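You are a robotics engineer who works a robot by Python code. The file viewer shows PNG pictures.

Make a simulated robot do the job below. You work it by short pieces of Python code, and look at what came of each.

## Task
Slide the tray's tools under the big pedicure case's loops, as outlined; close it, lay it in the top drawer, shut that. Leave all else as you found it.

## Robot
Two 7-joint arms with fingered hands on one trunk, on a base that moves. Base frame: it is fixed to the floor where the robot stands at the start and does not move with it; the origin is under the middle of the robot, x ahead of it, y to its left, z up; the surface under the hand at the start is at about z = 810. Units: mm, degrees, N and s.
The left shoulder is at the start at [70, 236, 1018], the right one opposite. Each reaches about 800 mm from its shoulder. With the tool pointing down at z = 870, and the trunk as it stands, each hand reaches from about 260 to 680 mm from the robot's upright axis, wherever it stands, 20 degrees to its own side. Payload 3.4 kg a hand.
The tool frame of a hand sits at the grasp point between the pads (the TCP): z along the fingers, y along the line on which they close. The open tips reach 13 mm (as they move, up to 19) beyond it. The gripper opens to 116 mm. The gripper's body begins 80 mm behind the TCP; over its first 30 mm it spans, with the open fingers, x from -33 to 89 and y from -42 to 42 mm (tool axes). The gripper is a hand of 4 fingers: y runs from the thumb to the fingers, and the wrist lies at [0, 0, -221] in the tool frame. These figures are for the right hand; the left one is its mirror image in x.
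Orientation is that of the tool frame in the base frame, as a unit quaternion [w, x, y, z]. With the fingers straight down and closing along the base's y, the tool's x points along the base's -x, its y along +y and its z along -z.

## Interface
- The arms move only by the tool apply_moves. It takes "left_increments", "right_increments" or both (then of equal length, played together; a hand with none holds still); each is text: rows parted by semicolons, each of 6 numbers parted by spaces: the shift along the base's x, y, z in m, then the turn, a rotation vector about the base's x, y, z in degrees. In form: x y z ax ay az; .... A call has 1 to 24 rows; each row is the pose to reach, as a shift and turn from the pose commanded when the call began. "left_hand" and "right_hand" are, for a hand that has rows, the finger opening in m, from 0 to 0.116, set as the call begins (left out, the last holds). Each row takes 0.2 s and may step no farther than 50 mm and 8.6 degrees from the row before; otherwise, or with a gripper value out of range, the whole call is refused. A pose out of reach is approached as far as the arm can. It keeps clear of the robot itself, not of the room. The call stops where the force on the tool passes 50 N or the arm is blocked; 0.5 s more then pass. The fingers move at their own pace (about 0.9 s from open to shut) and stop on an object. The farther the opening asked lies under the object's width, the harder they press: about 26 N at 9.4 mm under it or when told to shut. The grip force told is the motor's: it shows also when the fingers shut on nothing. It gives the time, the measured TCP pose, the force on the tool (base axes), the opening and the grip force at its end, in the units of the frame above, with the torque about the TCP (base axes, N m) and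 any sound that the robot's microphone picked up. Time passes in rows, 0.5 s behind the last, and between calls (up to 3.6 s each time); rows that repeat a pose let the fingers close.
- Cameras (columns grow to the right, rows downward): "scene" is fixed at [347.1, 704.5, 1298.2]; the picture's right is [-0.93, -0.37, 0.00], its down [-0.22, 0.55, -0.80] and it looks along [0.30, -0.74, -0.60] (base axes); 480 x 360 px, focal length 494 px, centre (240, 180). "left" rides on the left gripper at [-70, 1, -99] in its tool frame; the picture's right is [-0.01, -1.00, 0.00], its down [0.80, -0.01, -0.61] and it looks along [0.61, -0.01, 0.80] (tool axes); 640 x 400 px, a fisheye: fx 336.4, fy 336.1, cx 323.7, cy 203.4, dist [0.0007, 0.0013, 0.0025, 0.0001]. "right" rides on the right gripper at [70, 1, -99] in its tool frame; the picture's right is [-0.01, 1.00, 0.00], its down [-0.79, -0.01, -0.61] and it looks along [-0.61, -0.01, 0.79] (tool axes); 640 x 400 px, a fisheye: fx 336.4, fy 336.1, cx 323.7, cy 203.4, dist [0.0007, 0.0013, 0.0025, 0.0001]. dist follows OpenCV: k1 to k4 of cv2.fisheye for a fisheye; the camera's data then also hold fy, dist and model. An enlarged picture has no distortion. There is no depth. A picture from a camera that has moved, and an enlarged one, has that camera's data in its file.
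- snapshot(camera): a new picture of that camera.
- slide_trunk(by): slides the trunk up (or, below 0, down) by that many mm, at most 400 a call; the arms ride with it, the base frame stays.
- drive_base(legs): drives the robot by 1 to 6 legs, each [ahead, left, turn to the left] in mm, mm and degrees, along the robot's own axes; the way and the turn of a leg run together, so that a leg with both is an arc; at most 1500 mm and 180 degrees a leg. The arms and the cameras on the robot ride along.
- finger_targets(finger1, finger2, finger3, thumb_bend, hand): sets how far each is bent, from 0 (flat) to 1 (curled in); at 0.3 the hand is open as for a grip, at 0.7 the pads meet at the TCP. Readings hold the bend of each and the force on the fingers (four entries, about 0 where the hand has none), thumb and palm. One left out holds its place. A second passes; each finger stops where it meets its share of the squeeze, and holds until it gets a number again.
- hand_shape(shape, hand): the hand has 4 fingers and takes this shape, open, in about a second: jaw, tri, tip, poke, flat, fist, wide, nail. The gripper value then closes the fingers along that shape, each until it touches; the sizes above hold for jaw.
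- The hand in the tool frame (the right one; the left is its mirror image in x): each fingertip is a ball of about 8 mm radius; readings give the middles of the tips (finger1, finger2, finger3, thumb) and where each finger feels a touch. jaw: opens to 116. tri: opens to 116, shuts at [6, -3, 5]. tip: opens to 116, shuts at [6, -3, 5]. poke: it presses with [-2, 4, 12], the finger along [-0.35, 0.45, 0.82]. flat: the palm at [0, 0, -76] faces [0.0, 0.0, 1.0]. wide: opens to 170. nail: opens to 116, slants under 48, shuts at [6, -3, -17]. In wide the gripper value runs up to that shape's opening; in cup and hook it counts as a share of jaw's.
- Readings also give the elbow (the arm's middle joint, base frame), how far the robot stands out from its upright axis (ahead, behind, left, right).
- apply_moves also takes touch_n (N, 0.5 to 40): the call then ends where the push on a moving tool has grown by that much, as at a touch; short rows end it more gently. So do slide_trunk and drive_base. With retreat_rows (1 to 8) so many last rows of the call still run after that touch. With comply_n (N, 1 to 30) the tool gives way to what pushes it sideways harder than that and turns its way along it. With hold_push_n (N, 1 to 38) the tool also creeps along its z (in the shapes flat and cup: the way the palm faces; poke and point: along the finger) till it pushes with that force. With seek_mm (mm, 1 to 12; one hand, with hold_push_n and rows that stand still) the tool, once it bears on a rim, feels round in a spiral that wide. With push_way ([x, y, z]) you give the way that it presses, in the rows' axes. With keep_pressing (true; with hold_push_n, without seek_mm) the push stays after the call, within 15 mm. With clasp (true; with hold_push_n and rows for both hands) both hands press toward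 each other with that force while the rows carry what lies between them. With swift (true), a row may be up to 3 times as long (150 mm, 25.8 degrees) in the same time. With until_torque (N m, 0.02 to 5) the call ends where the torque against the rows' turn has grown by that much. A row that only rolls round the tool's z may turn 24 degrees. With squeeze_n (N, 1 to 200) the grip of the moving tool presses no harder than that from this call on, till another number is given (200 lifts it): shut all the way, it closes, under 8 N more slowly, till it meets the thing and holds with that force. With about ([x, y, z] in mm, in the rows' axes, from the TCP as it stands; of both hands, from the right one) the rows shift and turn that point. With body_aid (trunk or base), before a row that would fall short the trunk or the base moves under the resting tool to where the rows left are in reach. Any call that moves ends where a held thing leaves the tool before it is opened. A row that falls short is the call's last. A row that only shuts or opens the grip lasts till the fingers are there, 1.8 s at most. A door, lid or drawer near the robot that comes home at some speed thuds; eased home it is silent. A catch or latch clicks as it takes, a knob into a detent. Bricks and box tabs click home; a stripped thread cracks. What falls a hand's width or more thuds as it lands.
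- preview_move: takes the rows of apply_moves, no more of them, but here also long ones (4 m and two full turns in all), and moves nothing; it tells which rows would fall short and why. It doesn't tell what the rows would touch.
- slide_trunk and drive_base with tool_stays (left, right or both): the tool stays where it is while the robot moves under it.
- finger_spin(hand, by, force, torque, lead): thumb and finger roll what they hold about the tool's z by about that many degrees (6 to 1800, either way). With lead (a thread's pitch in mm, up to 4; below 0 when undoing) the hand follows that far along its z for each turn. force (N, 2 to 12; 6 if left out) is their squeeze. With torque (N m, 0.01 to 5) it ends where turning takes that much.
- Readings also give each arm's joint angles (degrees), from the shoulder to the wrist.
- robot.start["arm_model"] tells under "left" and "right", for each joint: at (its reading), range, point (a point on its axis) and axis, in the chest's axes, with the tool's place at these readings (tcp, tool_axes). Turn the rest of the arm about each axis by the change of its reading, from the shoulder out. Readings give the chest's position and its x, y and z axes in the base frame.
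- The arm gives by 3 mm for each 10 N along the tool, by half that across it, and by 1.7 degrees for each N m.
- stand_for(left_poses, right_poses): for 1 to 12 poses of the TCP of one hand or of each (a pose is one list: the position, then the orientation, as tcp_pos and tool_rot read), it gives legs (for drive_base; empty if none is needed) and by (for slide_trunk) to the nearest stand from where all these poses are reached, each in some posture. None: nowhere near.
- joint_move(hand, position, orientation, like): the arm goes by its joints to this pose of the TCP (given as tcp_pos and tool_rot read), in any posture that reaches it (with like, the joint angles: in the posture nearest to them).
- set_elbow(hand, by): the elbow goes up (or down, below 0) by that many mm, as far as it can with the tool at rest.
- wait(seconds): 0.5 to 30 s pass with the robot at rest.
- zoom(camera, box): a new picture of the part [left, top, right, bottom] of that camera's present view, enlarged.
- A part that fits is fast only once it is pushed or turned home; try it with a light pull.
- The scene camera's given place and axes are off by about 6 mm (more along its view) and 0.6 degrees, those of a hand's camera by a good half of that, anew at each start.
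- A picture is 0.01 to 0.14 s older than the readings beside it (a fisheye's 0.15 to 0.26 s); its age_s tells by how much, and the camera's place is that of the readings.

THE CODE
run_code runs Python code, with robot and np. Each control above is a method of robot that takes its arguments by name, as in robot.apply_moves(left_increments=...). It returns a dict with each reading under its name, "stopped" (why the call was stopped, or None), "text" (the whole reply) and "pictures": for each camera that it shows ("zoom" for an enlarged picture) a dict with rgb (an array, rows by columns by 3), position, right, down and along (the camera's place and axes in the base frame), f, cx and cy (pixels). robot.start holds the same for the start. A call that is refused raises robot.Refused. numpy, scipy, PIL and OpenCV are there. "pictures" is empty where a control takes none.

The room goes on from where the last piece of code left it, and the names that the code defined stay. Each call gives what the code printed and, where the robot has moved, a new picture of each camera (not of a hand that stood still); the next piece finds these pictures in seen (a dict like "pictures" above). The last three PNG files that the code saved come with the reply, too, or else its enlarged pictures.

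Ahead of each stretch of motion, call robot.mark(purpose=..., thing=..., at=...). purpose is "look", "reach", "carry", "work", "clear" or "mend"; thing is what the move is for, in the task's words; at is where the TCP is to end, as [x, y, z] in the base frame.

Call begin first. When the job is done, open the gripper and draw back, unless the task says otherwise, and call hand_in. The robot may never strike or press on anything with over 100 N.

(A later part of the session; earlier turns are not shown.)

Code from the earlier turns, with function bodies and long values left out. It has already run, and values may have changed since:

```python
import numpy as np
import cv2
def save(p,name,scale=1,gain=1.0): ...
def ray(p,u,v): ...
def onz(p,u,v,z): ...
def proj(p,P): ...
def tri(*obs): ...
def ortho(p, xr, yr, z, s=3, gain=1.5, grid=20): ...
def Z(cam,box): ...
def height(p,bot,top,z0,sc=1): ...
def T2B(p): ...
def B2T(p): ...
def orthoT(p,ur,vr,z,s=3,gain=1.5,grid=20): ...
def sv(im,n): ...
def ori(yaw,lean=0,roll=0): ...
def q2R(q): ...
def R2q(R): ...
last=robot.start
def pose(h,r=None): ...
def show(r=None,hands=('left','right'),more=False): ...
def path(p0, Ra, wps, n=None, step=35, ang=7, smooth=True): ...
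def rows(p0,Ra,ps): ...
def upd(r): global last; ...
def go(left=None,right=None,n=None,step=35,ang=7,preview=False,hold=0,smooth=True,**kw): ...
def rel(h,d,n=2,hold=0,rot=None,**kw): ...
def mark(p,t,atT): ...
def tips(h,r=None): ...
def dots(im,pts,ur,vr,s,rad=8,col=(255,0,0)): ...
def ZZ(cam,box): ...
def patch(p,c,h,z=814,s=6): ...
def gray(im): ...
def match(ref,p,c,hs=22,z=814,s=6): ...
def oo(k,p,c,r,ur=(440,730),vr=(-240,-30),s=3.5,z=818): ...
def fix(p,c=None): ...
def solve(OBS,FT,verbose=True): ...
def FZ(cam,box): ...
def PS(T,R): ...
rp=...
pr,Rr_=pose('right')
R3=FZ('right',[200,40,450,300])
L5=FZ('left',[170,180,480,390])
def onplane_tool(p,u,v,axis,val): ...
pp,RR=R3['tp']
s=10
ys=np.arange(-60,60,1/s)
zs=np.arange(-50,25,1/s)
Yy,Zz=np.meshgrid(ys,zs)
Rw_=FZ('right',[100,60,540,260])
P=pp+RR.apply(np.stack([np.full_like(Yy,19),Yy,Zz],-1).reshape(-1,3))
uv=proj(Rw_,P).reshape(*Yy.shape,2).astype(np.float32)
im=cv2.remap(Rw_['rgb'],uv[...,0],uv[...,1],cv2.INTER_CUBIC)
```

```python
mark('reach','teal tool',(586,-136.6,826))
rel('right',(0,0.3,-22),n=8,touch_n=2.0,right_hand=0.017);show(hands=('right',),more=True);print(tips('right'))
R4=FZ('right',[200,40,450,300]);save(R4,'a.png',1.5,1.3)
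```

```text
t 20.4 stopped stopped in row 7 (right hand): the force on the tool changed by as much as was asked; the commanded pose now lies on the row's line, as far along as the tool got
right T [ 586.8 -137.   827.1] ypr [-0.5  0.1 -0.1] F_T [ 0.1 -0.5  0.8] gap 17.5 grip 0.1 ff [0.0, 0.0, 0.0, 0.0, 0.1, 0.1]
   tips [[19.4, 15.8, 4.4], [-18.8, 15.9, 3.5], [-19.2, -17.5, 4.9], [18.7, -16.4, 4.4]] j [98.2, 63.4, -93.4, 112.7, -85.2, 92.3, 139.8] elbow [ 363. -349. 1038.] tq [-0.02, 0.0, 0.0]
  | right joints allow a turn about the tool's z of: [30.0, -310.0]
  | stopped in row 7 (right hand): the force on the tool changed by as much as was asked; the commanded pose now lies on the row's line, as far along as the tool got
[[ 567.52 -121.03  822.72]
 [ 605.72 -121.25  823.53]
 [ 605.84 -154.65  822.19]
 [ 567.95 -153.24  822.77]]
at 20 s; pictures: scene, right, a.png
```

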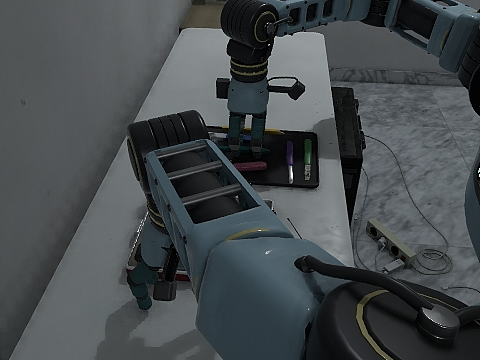

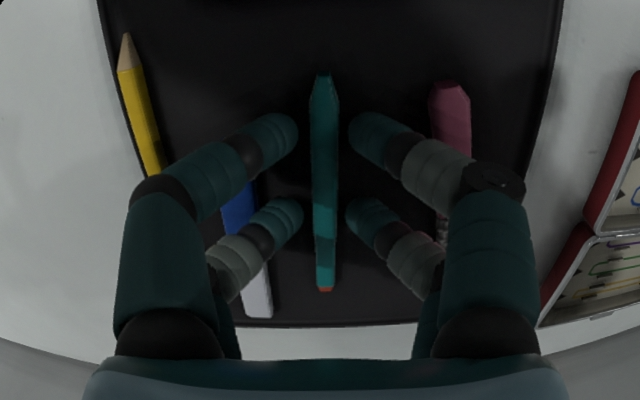

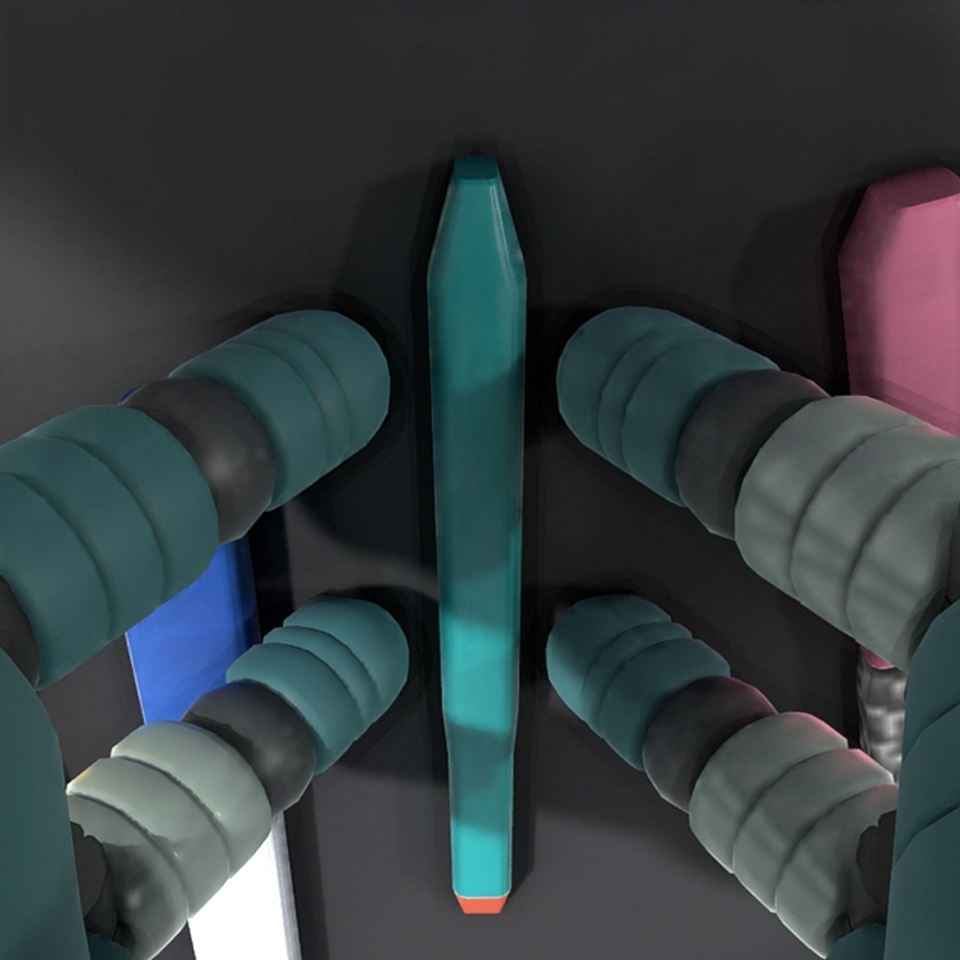

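```python
def still(h,n,**kw): return upd(robot.apply_moves(**{h+'_increments':'; '.join(['0 0 0 0 0 0']*n)},**kw))
still('right',3,right_hand=0.0,squeeze_n=10,hold_push_n=3);show(hands=('right',),more=True);zg=B2T(pose('right')[0])[2]
mark('carry','teal tool',(574,62,845))
rel('right',(0,0,16),n=2);show(hands=('right',),more=True)
R5=FZ('right',[200,40,450,300]);save(R5,'a.png',1.5,1.3)
S5=FZ('scene',[195,120,275,180]);save(S5,'b.png',2,1.8)
```

```text
t 22.2 stopped None
right T [ 586.7 -137.9  829. ] ypr [-0.5  0.1  0. ] F_T [-0.2 -1.6  1.8] gap 6.7 grip 9.3 ff [9.2, 8.8, 8.9, 0.0, 9.2, 0.0]
   tips [[18.5, 11.0, 4.7], [-18.4, 9.8, 3.7], [-19.1, -10.3, 4.2], [19.7, -10.4, 4.5]] j [98.1, 63.3, -93.4, 112.5, -85.3, 92.2, 139.7] elbow [ 363. -349. 1038.] tq [0.02, -0.02, 0.01]
  | right joints allow a turn about the tool's z of: [30.0, -310.0]
t 23.1 stopped None
right T [ 586.9 -137.8  841.9] ypr [-0.5  0.1  0. ] F_T [ 0.3  0.1 -0.2] gap 6.7 grip 10.0 ff [9.0, 8.0, 8.0, 0.0, 8.7, 0.0]
   tips [[18.5, 11.0, 4.7], [-18.4, 9.8, 3.7], [-19.1, -10.3, 4.2], [19.7, -10.4, 4.5]] j [99.4, 63.1, -92.1, 112.2, -83.8, 94.1, 139.7] elbow [ 368. -345. 1041.] tq [0.01, 0.02, 0.0]
  | right joints allow a turn about the tool's z of: [30.0, -310.0]
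at 23 s; pictures: scene, right, a.png, b.png
```

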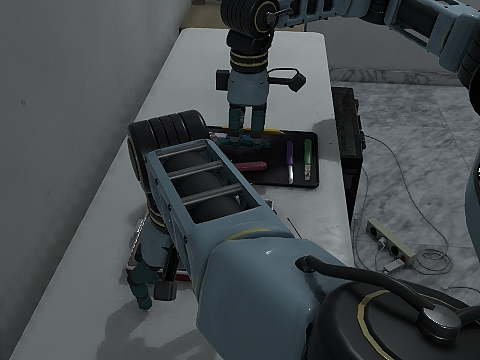

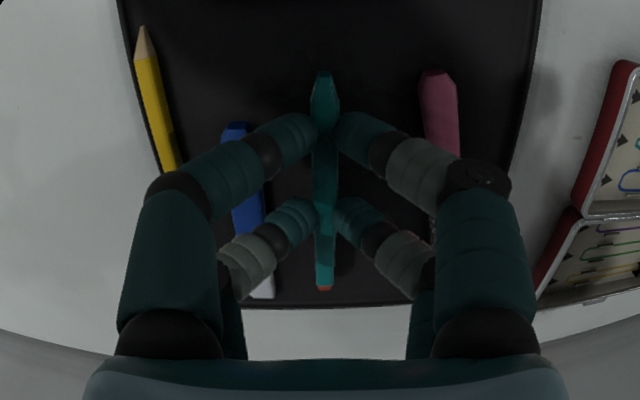

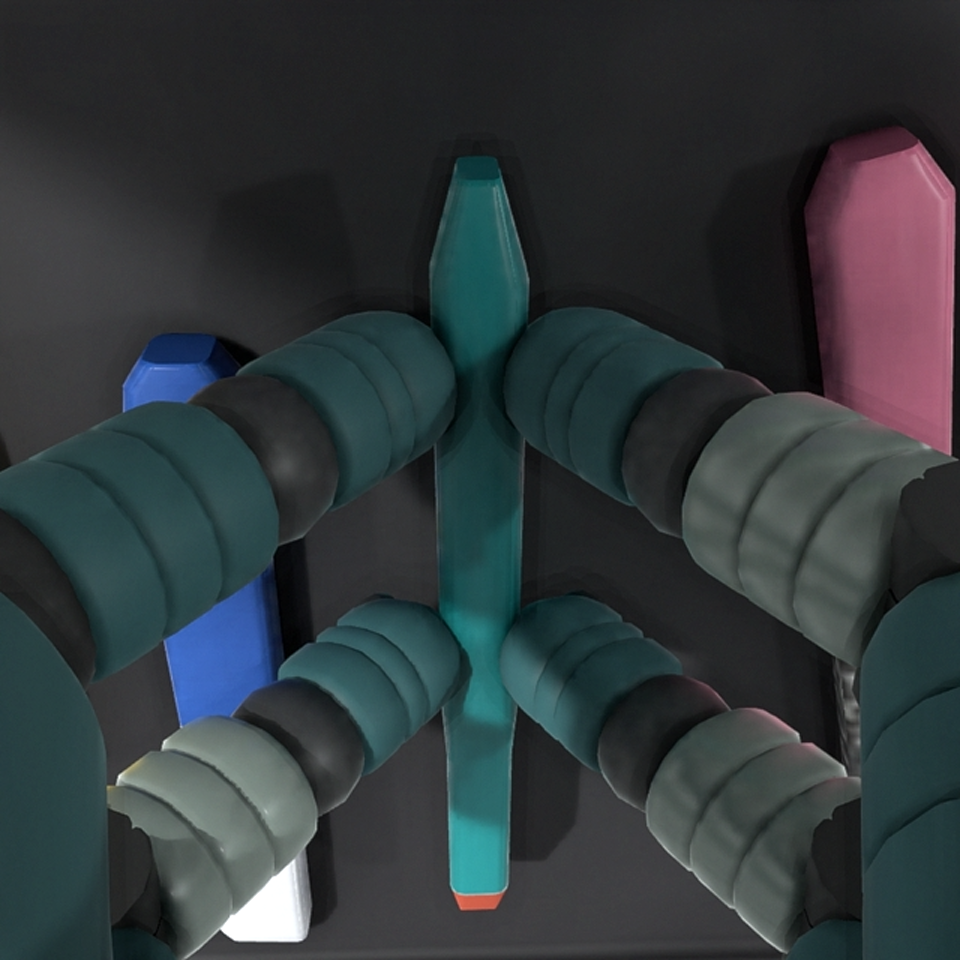

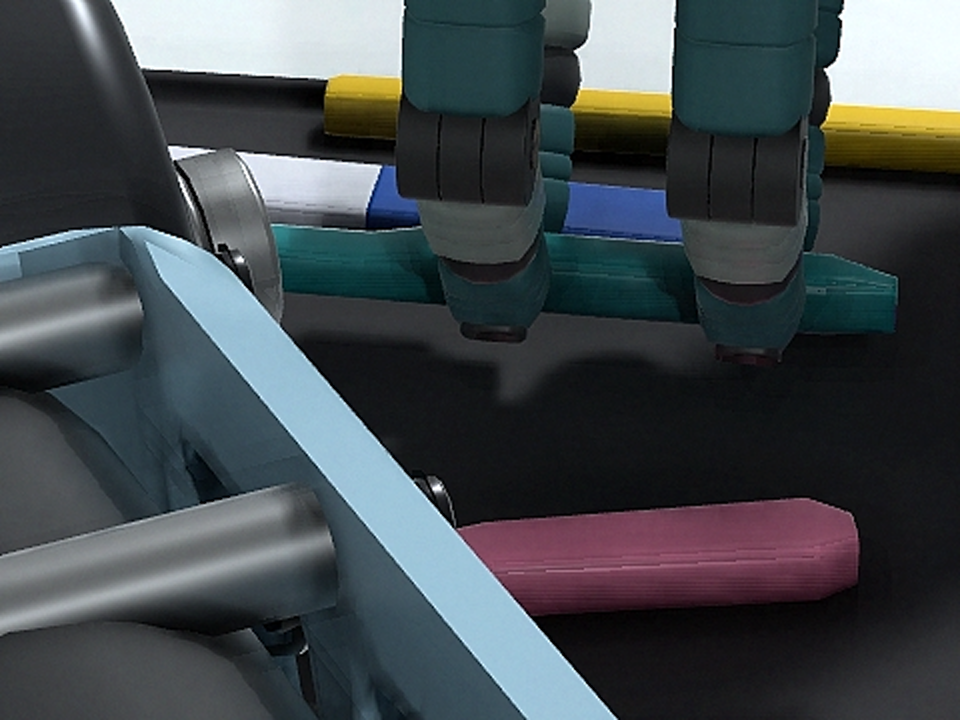

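```python
go(right=[((585,-120,866),ori(8)),((576,20,866),ori(78,-2)),((575.5,59,848),ori(91,-3))]);show(hands=('right',),more=True)
R6=FZ('right',[200,40,450,330]);save(R6,'a.png',1.5,1.3)
sv(dots(orthoT(R6,(520,630),(-10,190),813.6,s=5),tips('right'),(520,630),(-10,190),5),'b.png')
L6=FZ('left',[190,220,330,360]);save(L6,'c.png',1.5,1.5)
```

```text
t 27.0 stopped None
right T [574.6  58.3 847.5] ypr [90.6  2.5  0.1] F_T [-0.2  0.3  0.3] gap 5.2 grip 10.0 ff [8.1, 7.5, 7.6, 0.0, 8.3, 0.0]
   tips [[19.4, 10.1, 4.5], [-18.4, 9.8, 3.7], [-19.1, -10.3, 4.2], [19.7, -9.6, 4.6]] j [96.8, 27.8, -88.3, 103.4, -83.7, 95.7, 75.2] elbow [ 470. -220. 1051.] tq [0.01, -0.04, 0.02]
  | right joints allow a turn about the tool's z of: [100.0, -240.0]
at 27 s; pictures: scene, right, a.png, b.png, c.png
```

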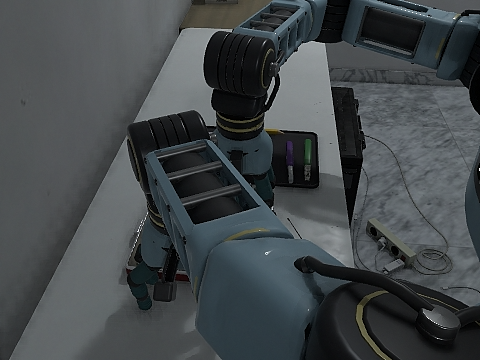

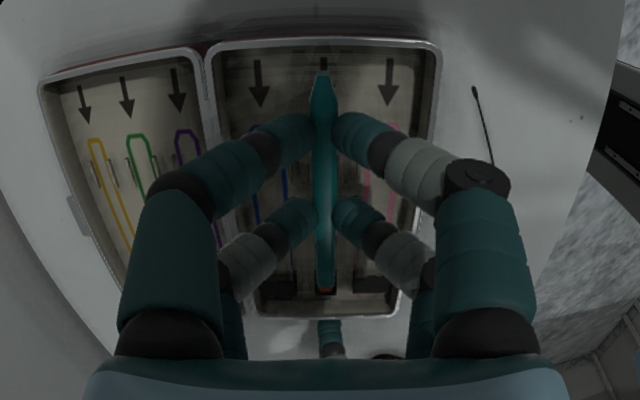

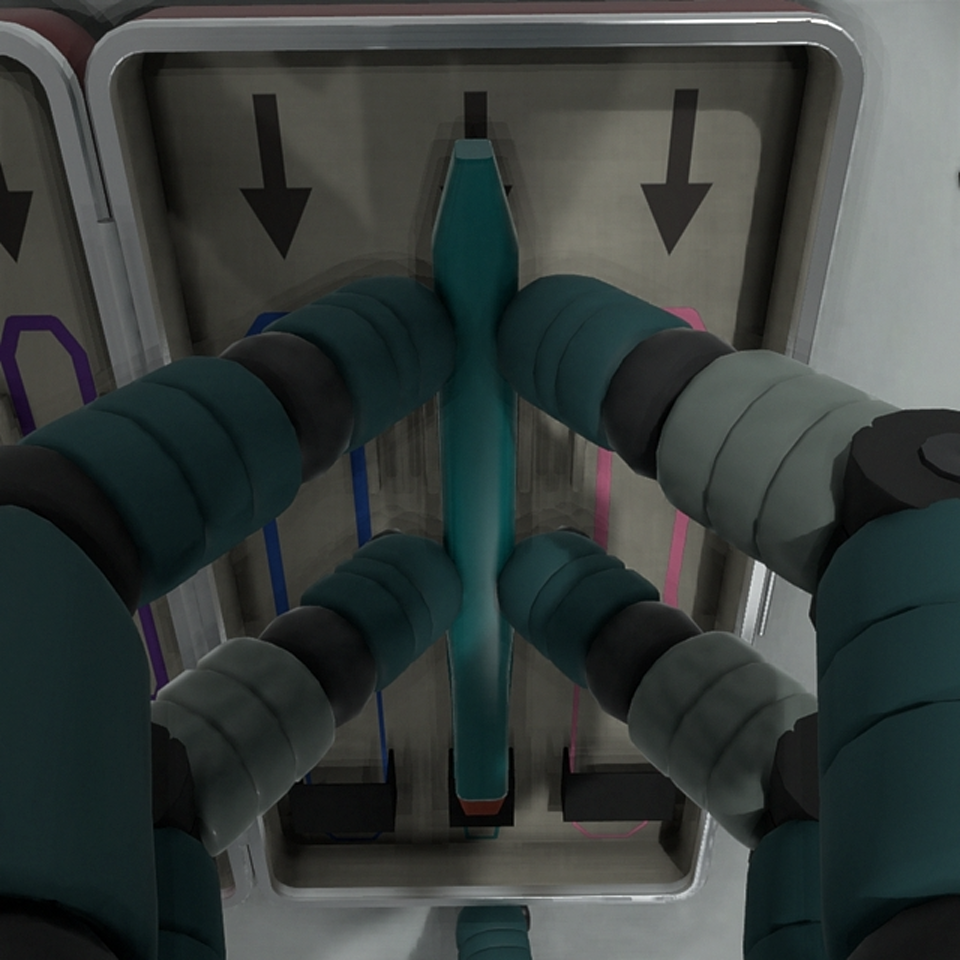

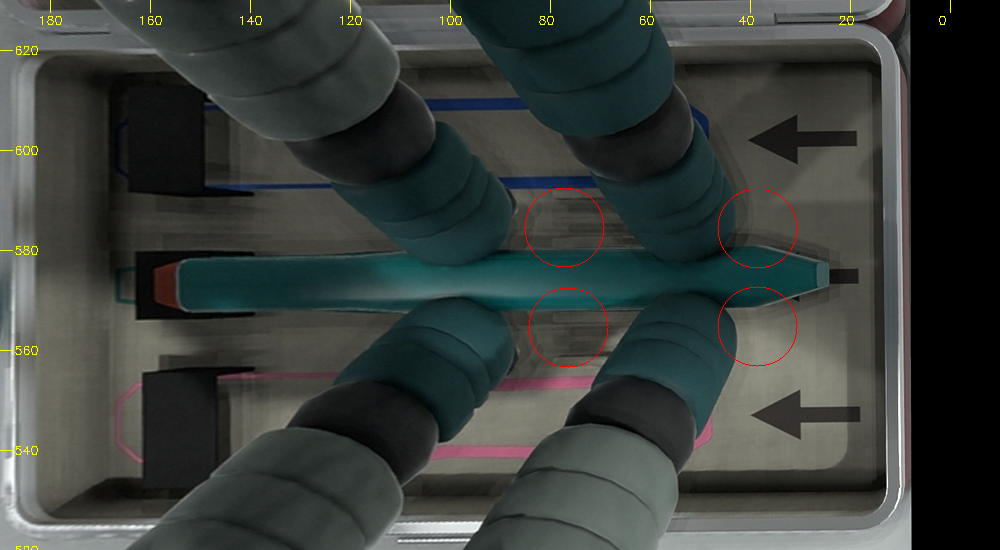

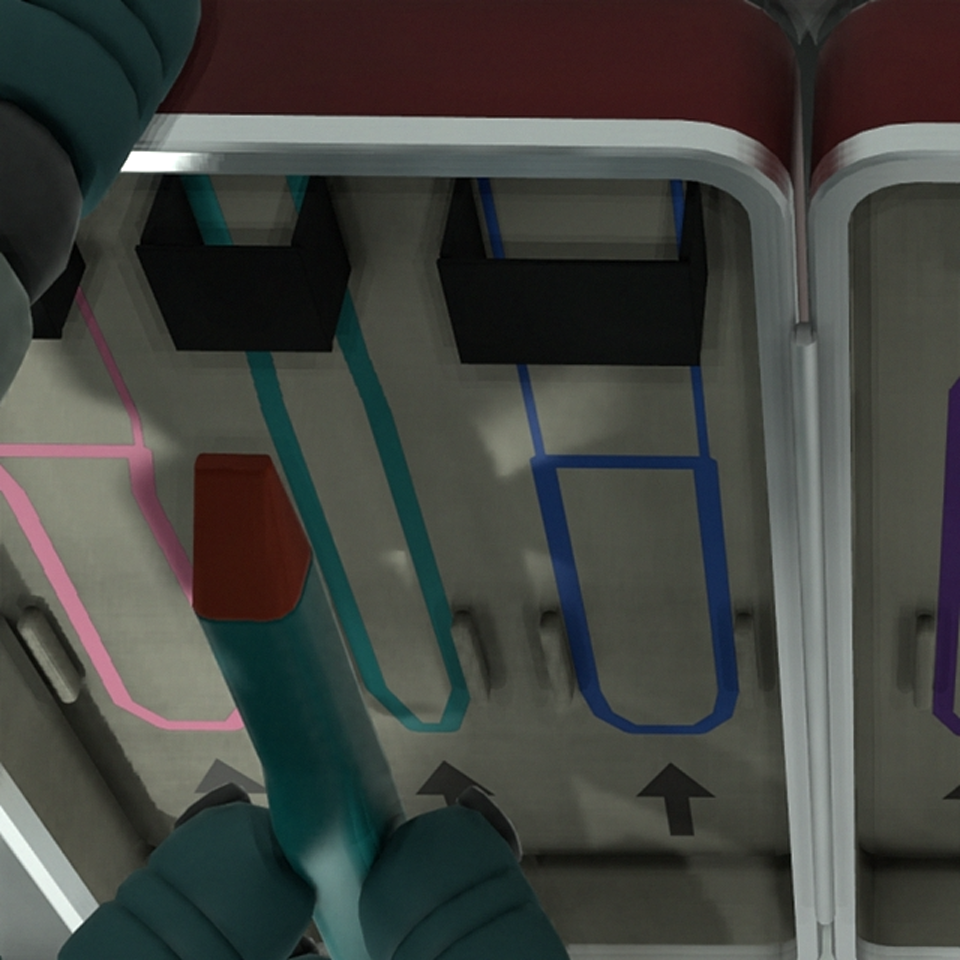

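```python
mark('carry','teal tool',(574.6,60.3,832.5))
rel('right',(0,2,-14.5),n=5,touch_n=2.5);show(hands=('right',),more=True)
R7=FZ('right',[200,40,450,330]);save(R7,'a.png',1.5,1.3)
L7=FZ('left',[190,220,330,360]);save(L7,'c.png',1.5,1.5)
```

```text
t 28.5 stopped None
right T [576.3  61.3 835. ] ypr [91.2  3.1  0.1] F_T [ 0.2  0.6 -0.1] gap 5.0 grip 10.4 ff [8.1, 7.1, 7.4, 0.1, 8.3, 0.0]
   tips [[19.4, 10.1, 4.5], [-18.4, 9.8, 3.7], [-19.1, -10.3, 4.2], [19.7, -9.6, 4.6]] j [95.7, 27.1, -89.5, 103.1, -85.2, 94.7, 74.9] elbow [ 471. -216. 1044.] tq [0.03, -0.02, 0.01]
  | right joints allow a turn about the tool's z of: [100.0, -240.0]
at 28 s; pictures: scene, right, a.png, c.png
```

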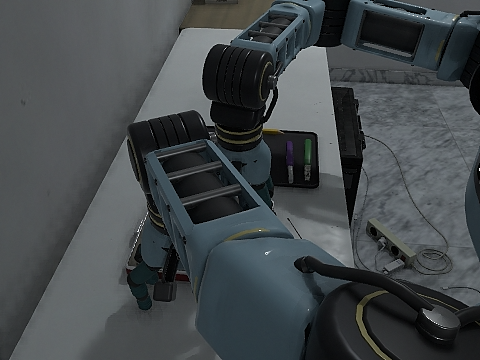

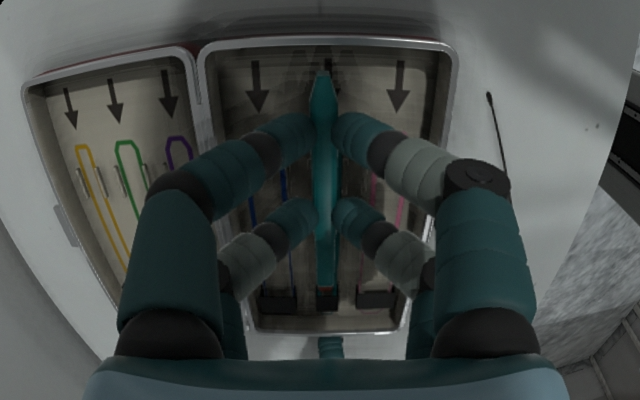

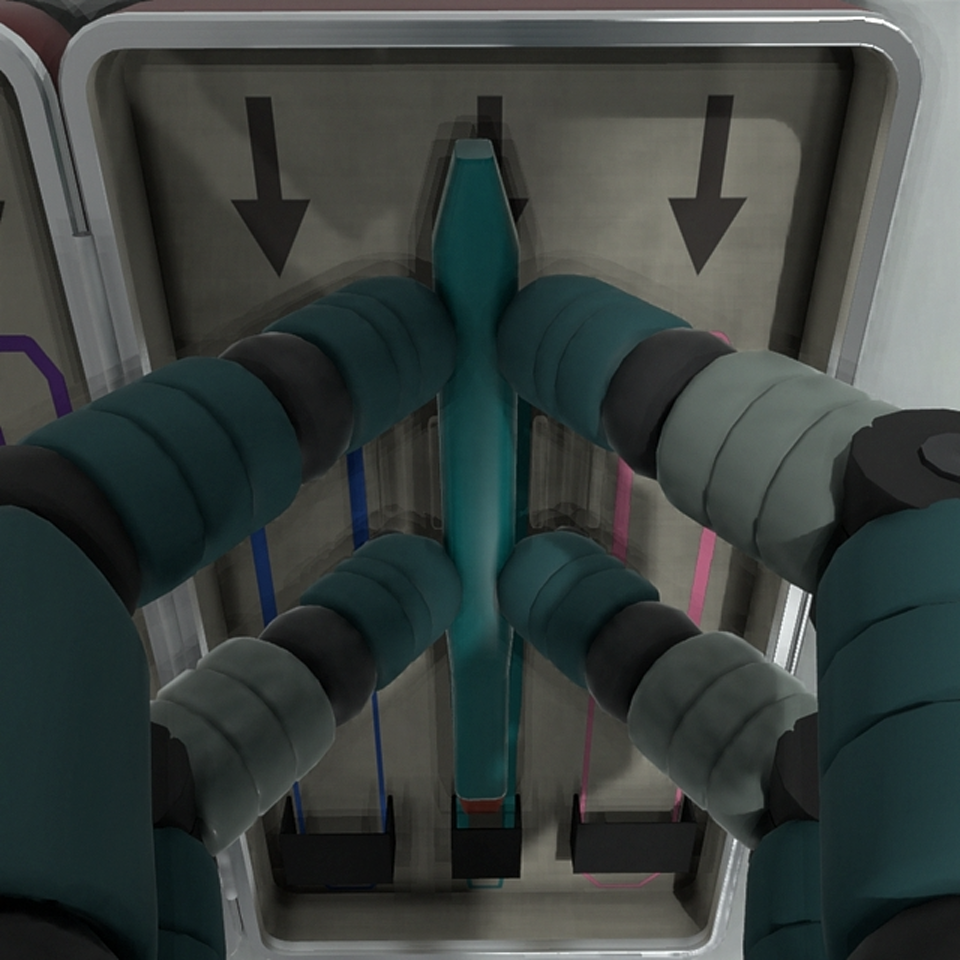

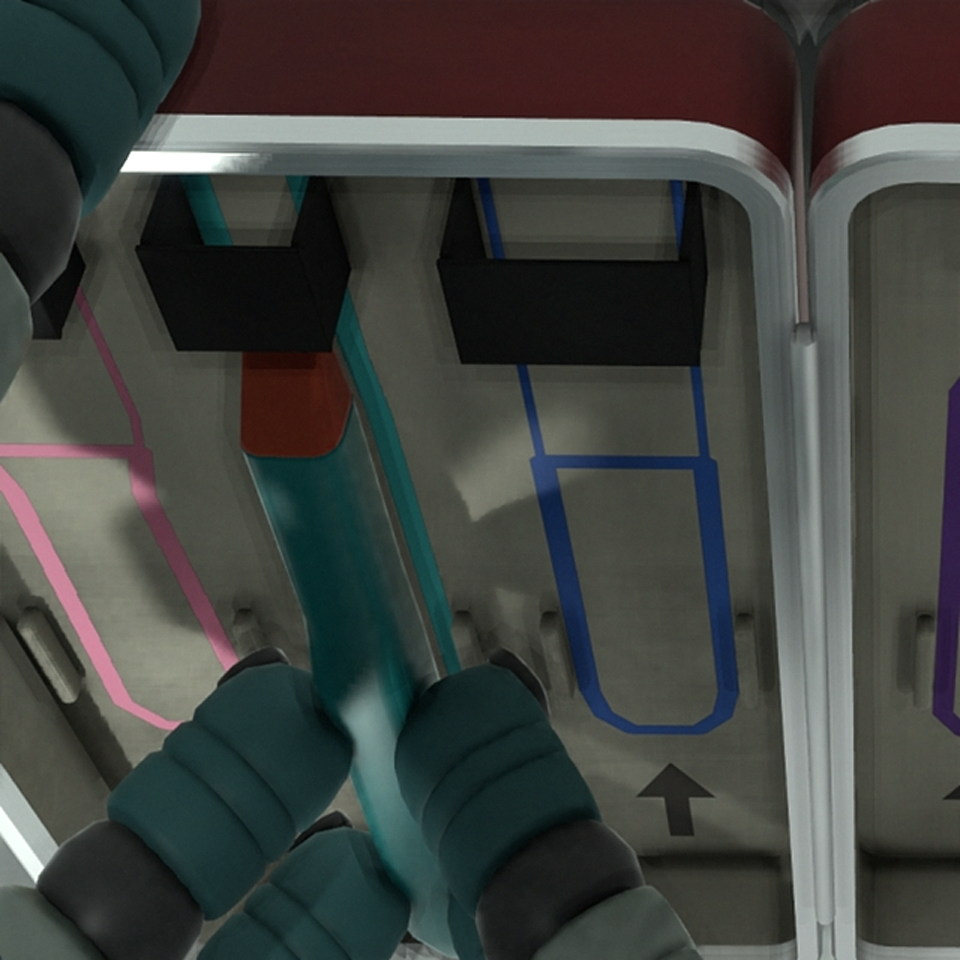

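```python
def triT(*obs,sc=1.5):
    X,e=tri(*[(p,u/sc,v/sc) for p,u,v in obs]);return B2T(X).round(1),e
print('junction',triT((R7,481,799),(L7,292,456)))
print('hover junction',triT((R6,480,799),(L6,245,620)),'tip',triT((R6,481,814),(L6,233,460)))
print('loop rear top',triT((R7,486,829),(L7,255,350)),'front top',triT((R7,486,877),(L7,220,246)))
print('blue loop rear top',triT((R7,335,835),(L7,580,363)))
for P,a in ((R7,(486,798)),(R7,(489,110)),(R7,(486,887))): print(B2T(onz(P,a[0]/1.5,a[1]/1.5,813.6)))
print(B2T(onz(R7,481/1.5,799/1.5,823)),B2T(onz(R7,474/1.5,150/1.5,828)))
```

```text
junction (array([575. , 127.1, 824.9]), [0.6, 0.6])
hover junction (array([574.3, 125.1, 839. ]), [0.3, 0.3]) tip (array([574. , 137.6, 831.6]), [0.3, 0.3])
loop rear top (array([573.6, 138.6, 821.7]), [0.3, 0.3]) front top (array([573.4, 152.5, 821.2]), [0.4, 0.4])
blue loop rear top (array([600.8, 139. , 822.6]), [0.8, 0.8])
[573.07 139.78 813.6 ]
[574.8  21.4 813.6]
[572.62 165.74 813.6 ]
[574.34 129.49 823.  ] [576.76  22.82 828.  ]
at 28 s; pictures: none, as the robot has not moved
```

```python
mark('work','teal tool under its loop',(574.4,87.5,832.7))
def relp(h,pts,**kw):
    rr=[np.r_[T2B(p[:3])/1000,T2B(p[3:]) if len(p)>3 else np.zeros(3)] for p in map(np.array,pts)]
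    return upd(robot.apply_moves(**{h+'_increments':'; '.join(' '.join('%.5f'%x for x in r) for r in rr)},**kw))
pts=[(-1.3,0.3,-2.0),(-1.4,2,-2.3)]+[(-1.4-0.017*s,s,-2.3) for s in (5,8,11,14,17,20,23,26)]
relp('right',pts,touch_n=7);show(more=True)
R8=FZ('right',[200,40,450,330]);save(R8,'a.png',1.5,1.3)
L8=FZ('left',[190,220,330,360]);save(L8,'c.png',1.5,1.5)
```

```text
t 31.1 stopped stopped in row 10 (right hand): the held thing left the tool; the commanded pose is now the measured one
left T [619.7 204.3 828.1] ypr [91.   5.9  0.2] F_T [-0.3  0.9  0.4] gap 84.2 grip 0.1 ff [0.1, 0.1, 0.0, 0.0, 0.1, 0.0]
   tips [[-18.9, 50.0, 5.1], [19.0, 50.3, 4.6], [18.7, -50.0, 5.2], [-18.8, -49.9, 4.8]] j [109.1, 32.3, -107.8, 98.1, -72.2, 75.5, 62.5] elbow [ 451.  479. 1091.] tq [0.01, -0.03, 0.0]
right T [572.8  86.5 834.5] ypr [91.3  2.8  0.1] F_T [0.2 0.9 2.4] gap 2.6 grip 9.5 ff [0.0, 0.0, 0.1, 0.1, 0.0, 0.0]
   tips [[18.4, 5.6, 3.2], [-19.3, 4.9, 2.2], [-18.9, -5.8, 2.4], [18.8, -5.9, 2.7]] j [95.5, 22.6, -89.3, 100.4, -85.2, 94.5, 76.7] elbow [ 477. -198. 1045.] tq [0.09, 0.0, -0.02]
  | right joints allow a turn about the tool's z of: [90.0, -240.0]
  | stopped in row 10 (right hand): the held thing left the tool; the commanded pose is now the measured one
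at 31 s; pictures: scene, right, a.png, c.png
```

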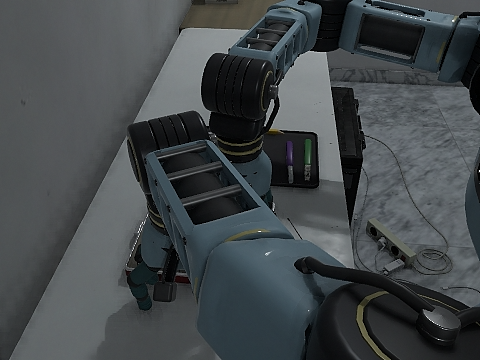

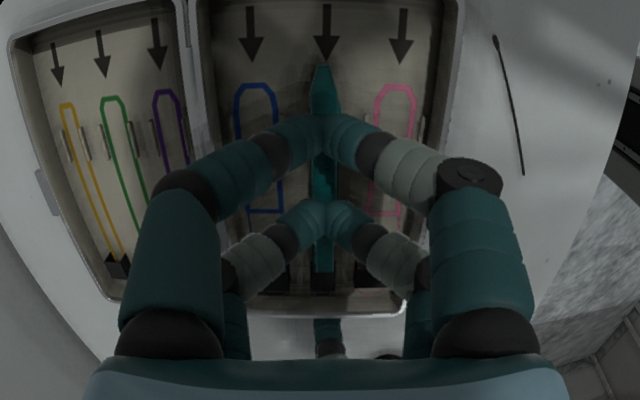

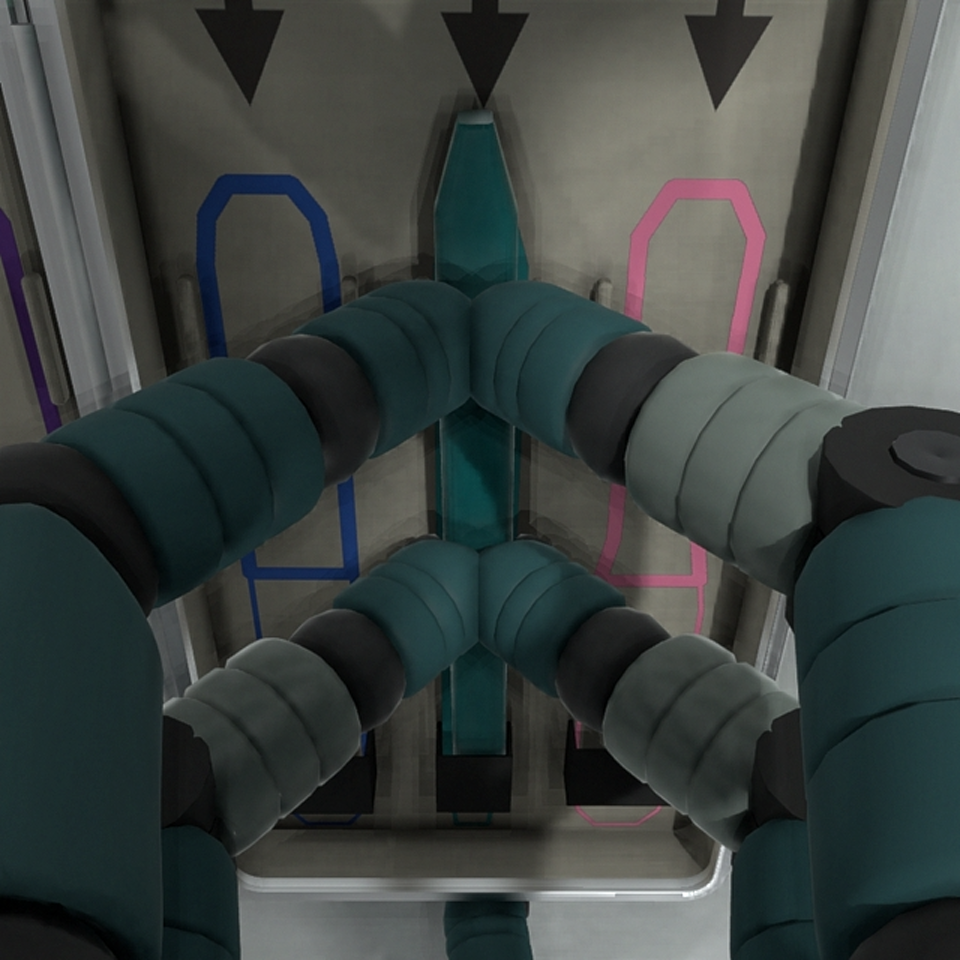

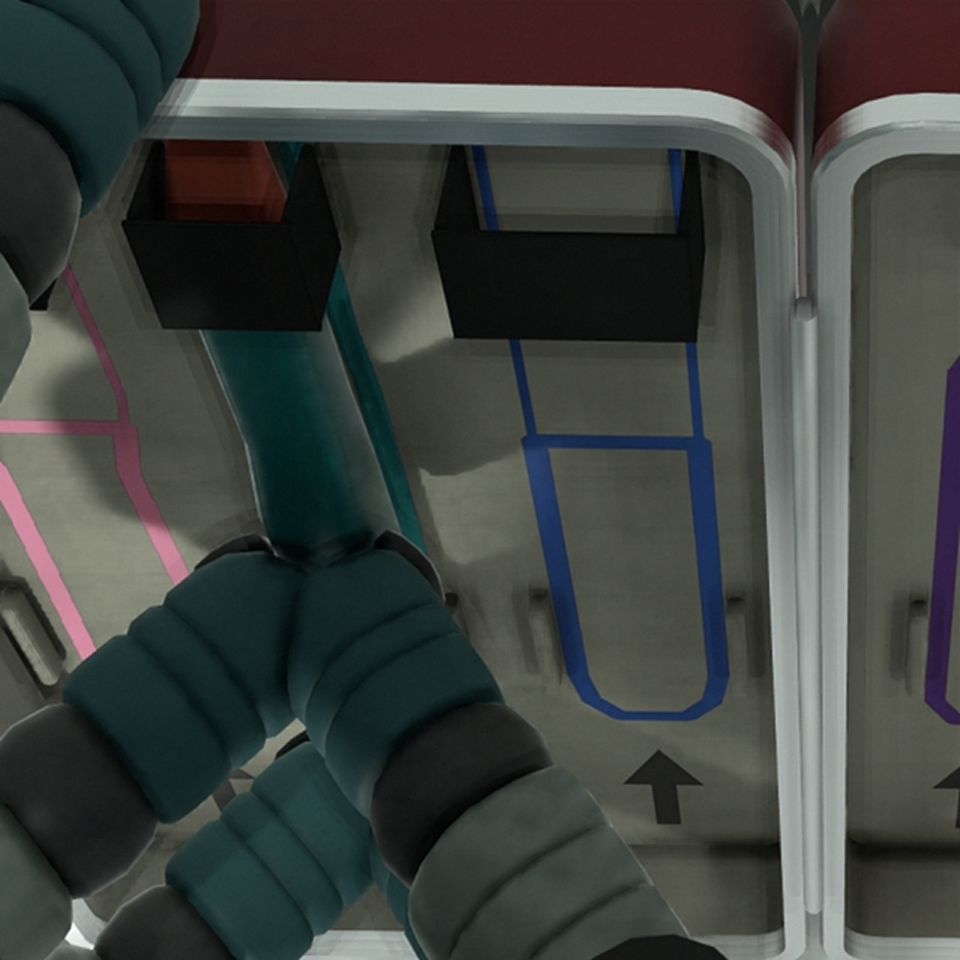

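```python
def oT(p,u,v,z,sc=1.5): return B2T(onz(p,u/sc,v/sc,z)).round(1)
print('rear end',oT(R8,474,123,821.5),oT(R8,474,111,815),'outline rear',oT(R8,260,182,813.6),oT(R8,705,186,813.6),'tip outline',oT(R8,472,823,813.6),'arrow',oT(R8,483,105,813.6))
print('loop',triT((R8,474,756),(L8,247,329)),triT((R8,474,811),(L8,205,222)))
```

```text
rear end [574.4  45.9 821.5] [574.3  45.9 815. ] outline rear [600.4  54.4 813.6] [545.6  54.5 813.6] tip outline [573.4 171.8 813.6] arrow [573.2  45.5 813.6]
loop (array([573.9, 143.9, 822.9]), [0.5, 0.5]) (array([573.6, 157.8, 822.6]), [0.4, 0.4])
at 31 s; pictures: none, as the robot has not moved
```

```python
mark('work','teal tool under its loop',(572.7,95,833))
relp('right',[(0,0,0),(0,0,0),(0,2,0),(0,4,0),(-0.1,6,0),(-0.1,8.5,0)],hold_push_n=7);show(more=True)
R9=FZ('right',[200,40,450,330]);save(R9,'a.png',1.5,1.3)
L9=FZ('left',[190,220,330,360]);save(L9,'c.png',1.5,1.5)
```

```text
t 32.9 stopped None
left T [619.5 203.9 828.2] ypr [91.   5.9  0.1] F_T [-0.3  1.1 -0.1] gap 84.5 grip 0.1 ff [0.0, 0.9, 0.0, 0.0, 0.0, 0.1]
   tips [[-18.9, 50.0, 5.1], [19.0, 50.3, 4.6], [18.7, -50.0, 5.2], [-18.8, -49.9, 4.8]] j [109.1, 32.3, -107.8, 98.1, -72.2, 75.5, 62.4] elbow [ 451.  479. 1091.] tq [0.01, 0.0, -0.07]
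right T [573.2  92.7 834.5] ypr [91.   2.8  0.1] F_T [ 0.1 -1.9  7.3] gap 0.0 grip 7.8 ff [0.0, 5.9, 5.8, 0.0, 0.1, 0.1]
   tips [[19.6, 6.5, 4.2], [-19.5, 5.7, 3.3], [-18.6, -7.0, 4.5], [19.1, -6.4, 3.7]] j [95.4, 21.0, -89.4, 99.1, -85.3, 94.5, 77.2] elbow [ 483. -187. 1043.] tq [0.04, 0.06, -0.04]
  | right joints allow a turn about the tool's z of: [90.0, -240.0]
at 33 s; pictures: scene, right, a.png, c.png
```

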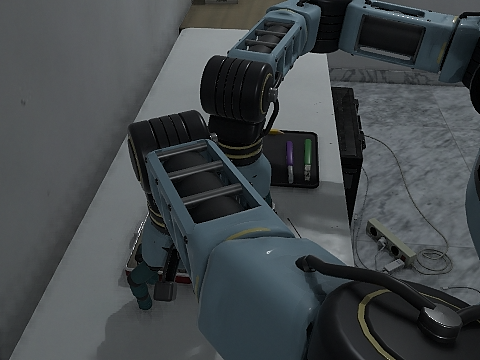

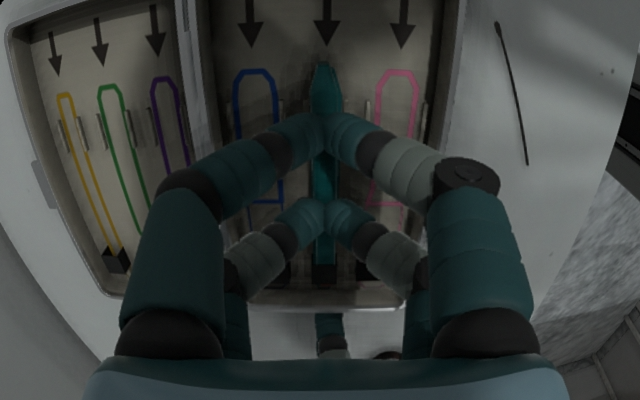

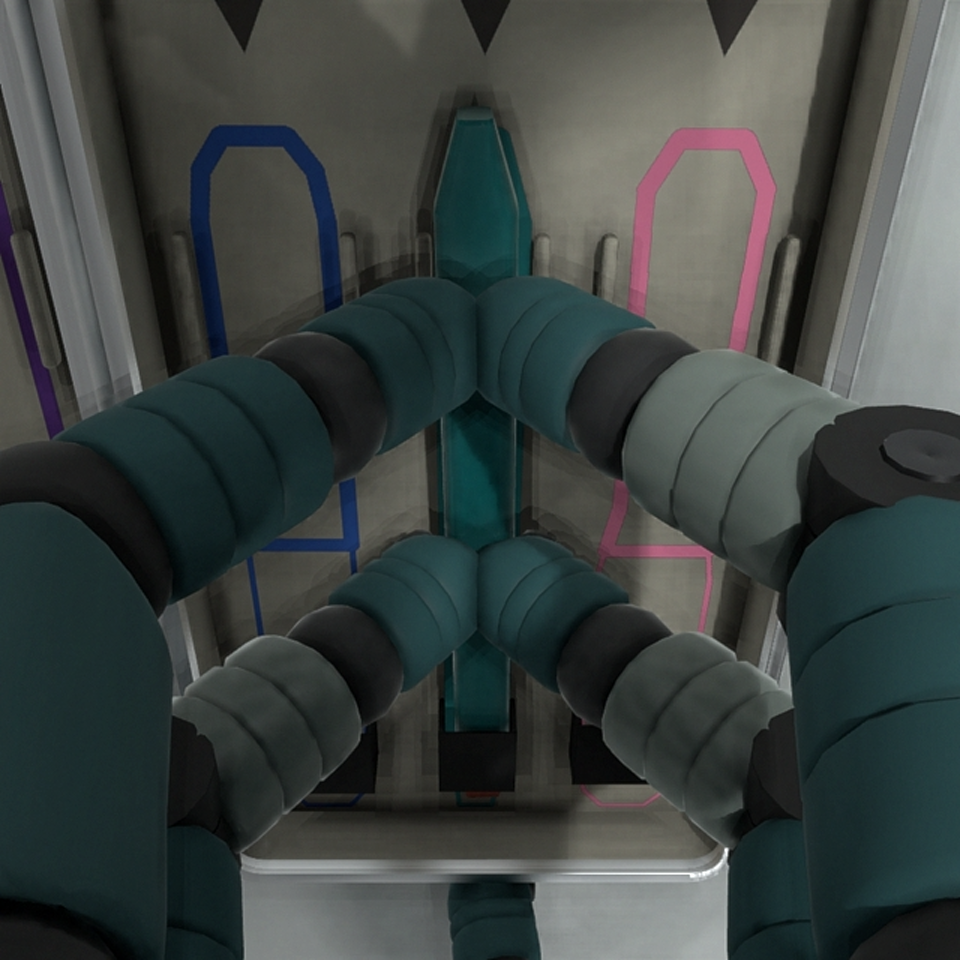

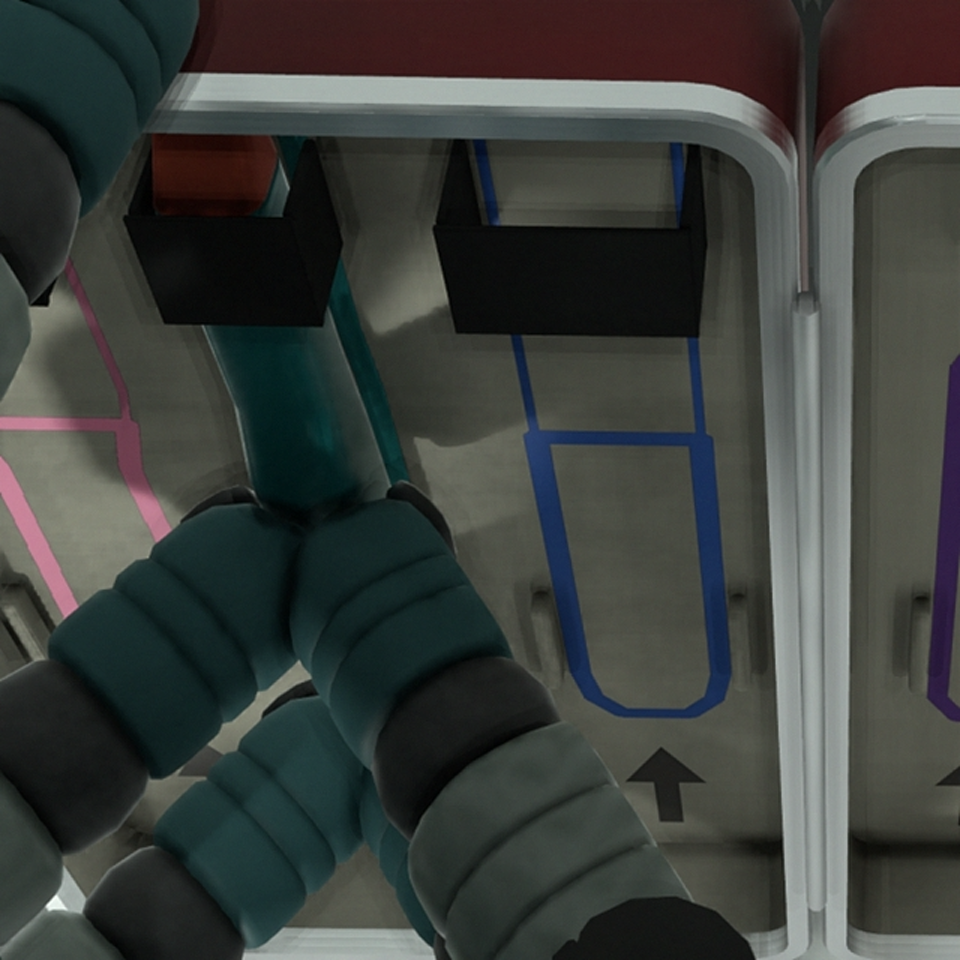

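```python
print('rear end',oT(R9,474,120,821.5),'outline rear',oT(R9,255,135,813.6),oT(R9,712,139,813.6))
relp('right',[(0,1.8,0),(0,3.6,0)],hold_push_n=7);show()
Ra=FZ('right',[200,40,450,330]);save(Ra,'a.png',1.5,1.3)
```

```text
rear end [574.5  52.  821.5] outline rear [600.7  55.4 813.6] [545.6  55.5 813.6]
t 33.8 stopped None
left T [619.5 204.1 828.4] ypr [91.   5.9  0.1] F_T [0.8 0.2 0.3] gap 84.6 grip 0.0 ff [0.1, 0.6, 0.0, 0.1, 0.0, 0.0]
right T [573.7  96.2 835.3] ypr [91.2  2.7 -0. ] F_T [-0.3 -0.7  7.2] gap 0.0 grip 9.8 ff [0.0, 0.0, 0.1, 0.1, 0.1, 0.0]
  | right joints allow a turn about the tool's z of: [90.0, -240.0]
at 34 s; pictures: scene, right, a.png
```

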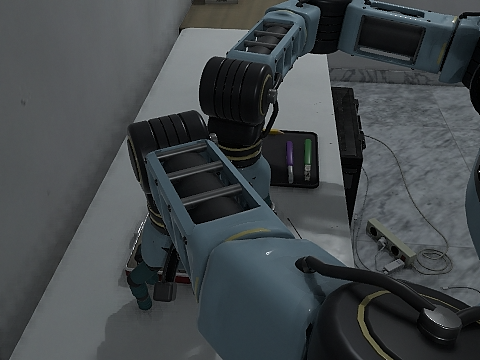

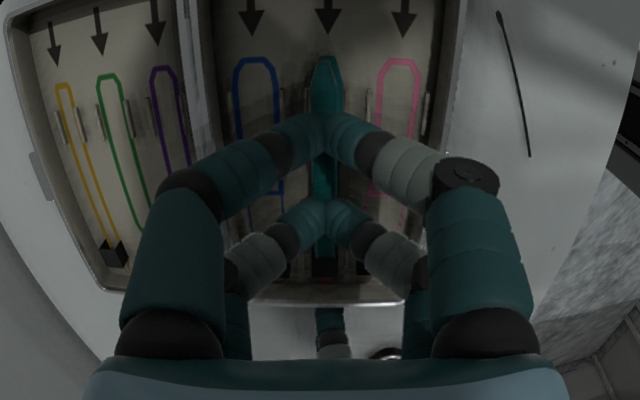

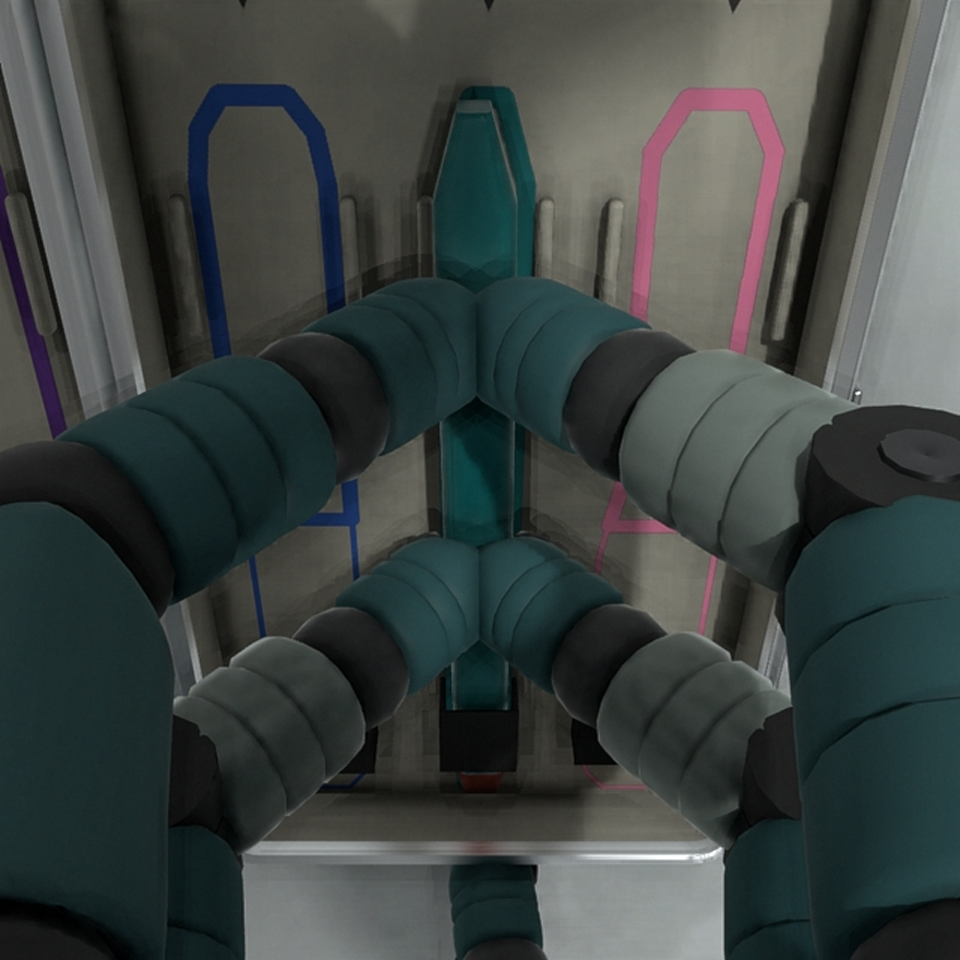

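```python
mark('clear','teal tool',(574,92,860))
p0=B2T(pose('right')[0])
rel('right',(0,-1,12),n=1)
mark('reach','pink file',(579,-84,846))
go(right=[((575,70,872),ori(84)),((579,-70,868),ori(19)),((579.2,-84,846),ori(12.7))],right_hand=0.025);show(hands=('right',))
def look(z=821.5,half=(75,45),s=6,box=[190,20,460,330],name='a.png',gain=1.5):
    # top view in the hand's own heading, tool tip upward, with the fingertips marked
    p=FZ('right',box);pp,RR=pose('right');f=RR.apply([-1,0,0]);f[2]=0;f/=np.linalg.norm(f);l=np.array([-f[1],f[0],0])
    a=np.arange(half[0]+45,-half[0],-1/s);b=np.arange(half[1],-half[1],-1/s);B,A=np.meshgrid(b,a)
    P=pp+A[...,None]*f+B[...,None]*l;P[...,2]=z
    uv=proj(p,P).astype(np.float32);im=cv2.remap(p['rgb'],uv[...,0]-.5,uv[...,1]-.5,cv2.INTER_CUBIC);im=np.clip(im*gain,0,255).astype(np.uint8).copy()
    for x in range(-70,121,10):
        r=int((half[0]+45-x)*s);cv2.line(im,(0,r),(10,r),(255,255,0),1);cv2.putText(im,str(x),(12,r+4),0,0.4,(255,255,0),1)
    for y in range(-40,41,10):
        c=int((half[1]-y)*s);cv2.line(im,(c,0),(c,10),(255,255,0),1);cv2.putText(im,str(y),(c-8,22),0,0.4,(255,255,0),1)
    c=int(half[1]*s)
    for r in range(0,im.shape[0],12): cv2.line(im,(c,r),(c,r+3),(255,0,0),1)
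    for t in tips('right'):
        d=T2B(t)-pp;cv2.circle(im,(int((half[1]-d@l)*s),int((half[0]+45-d@f)*s)),int(8*s),(255,0,0),1)
    sv(im,name);return p
Rp=look()
```

```text
t 37.8 stopped None
right T [579.2 -83.9 845.1] ypr [12.7  0.1  0.1] F_T [ 1.  -0.5  0.4] gap 25.7 grip 0.1 ff [0.0, 0.0, 0.0, 0.0, 0.0, 0.1]
  | right joints allow a turn about the tool's z of: [30.0, -300.0]
at 38 s; pictures: scene, right, a.png
```

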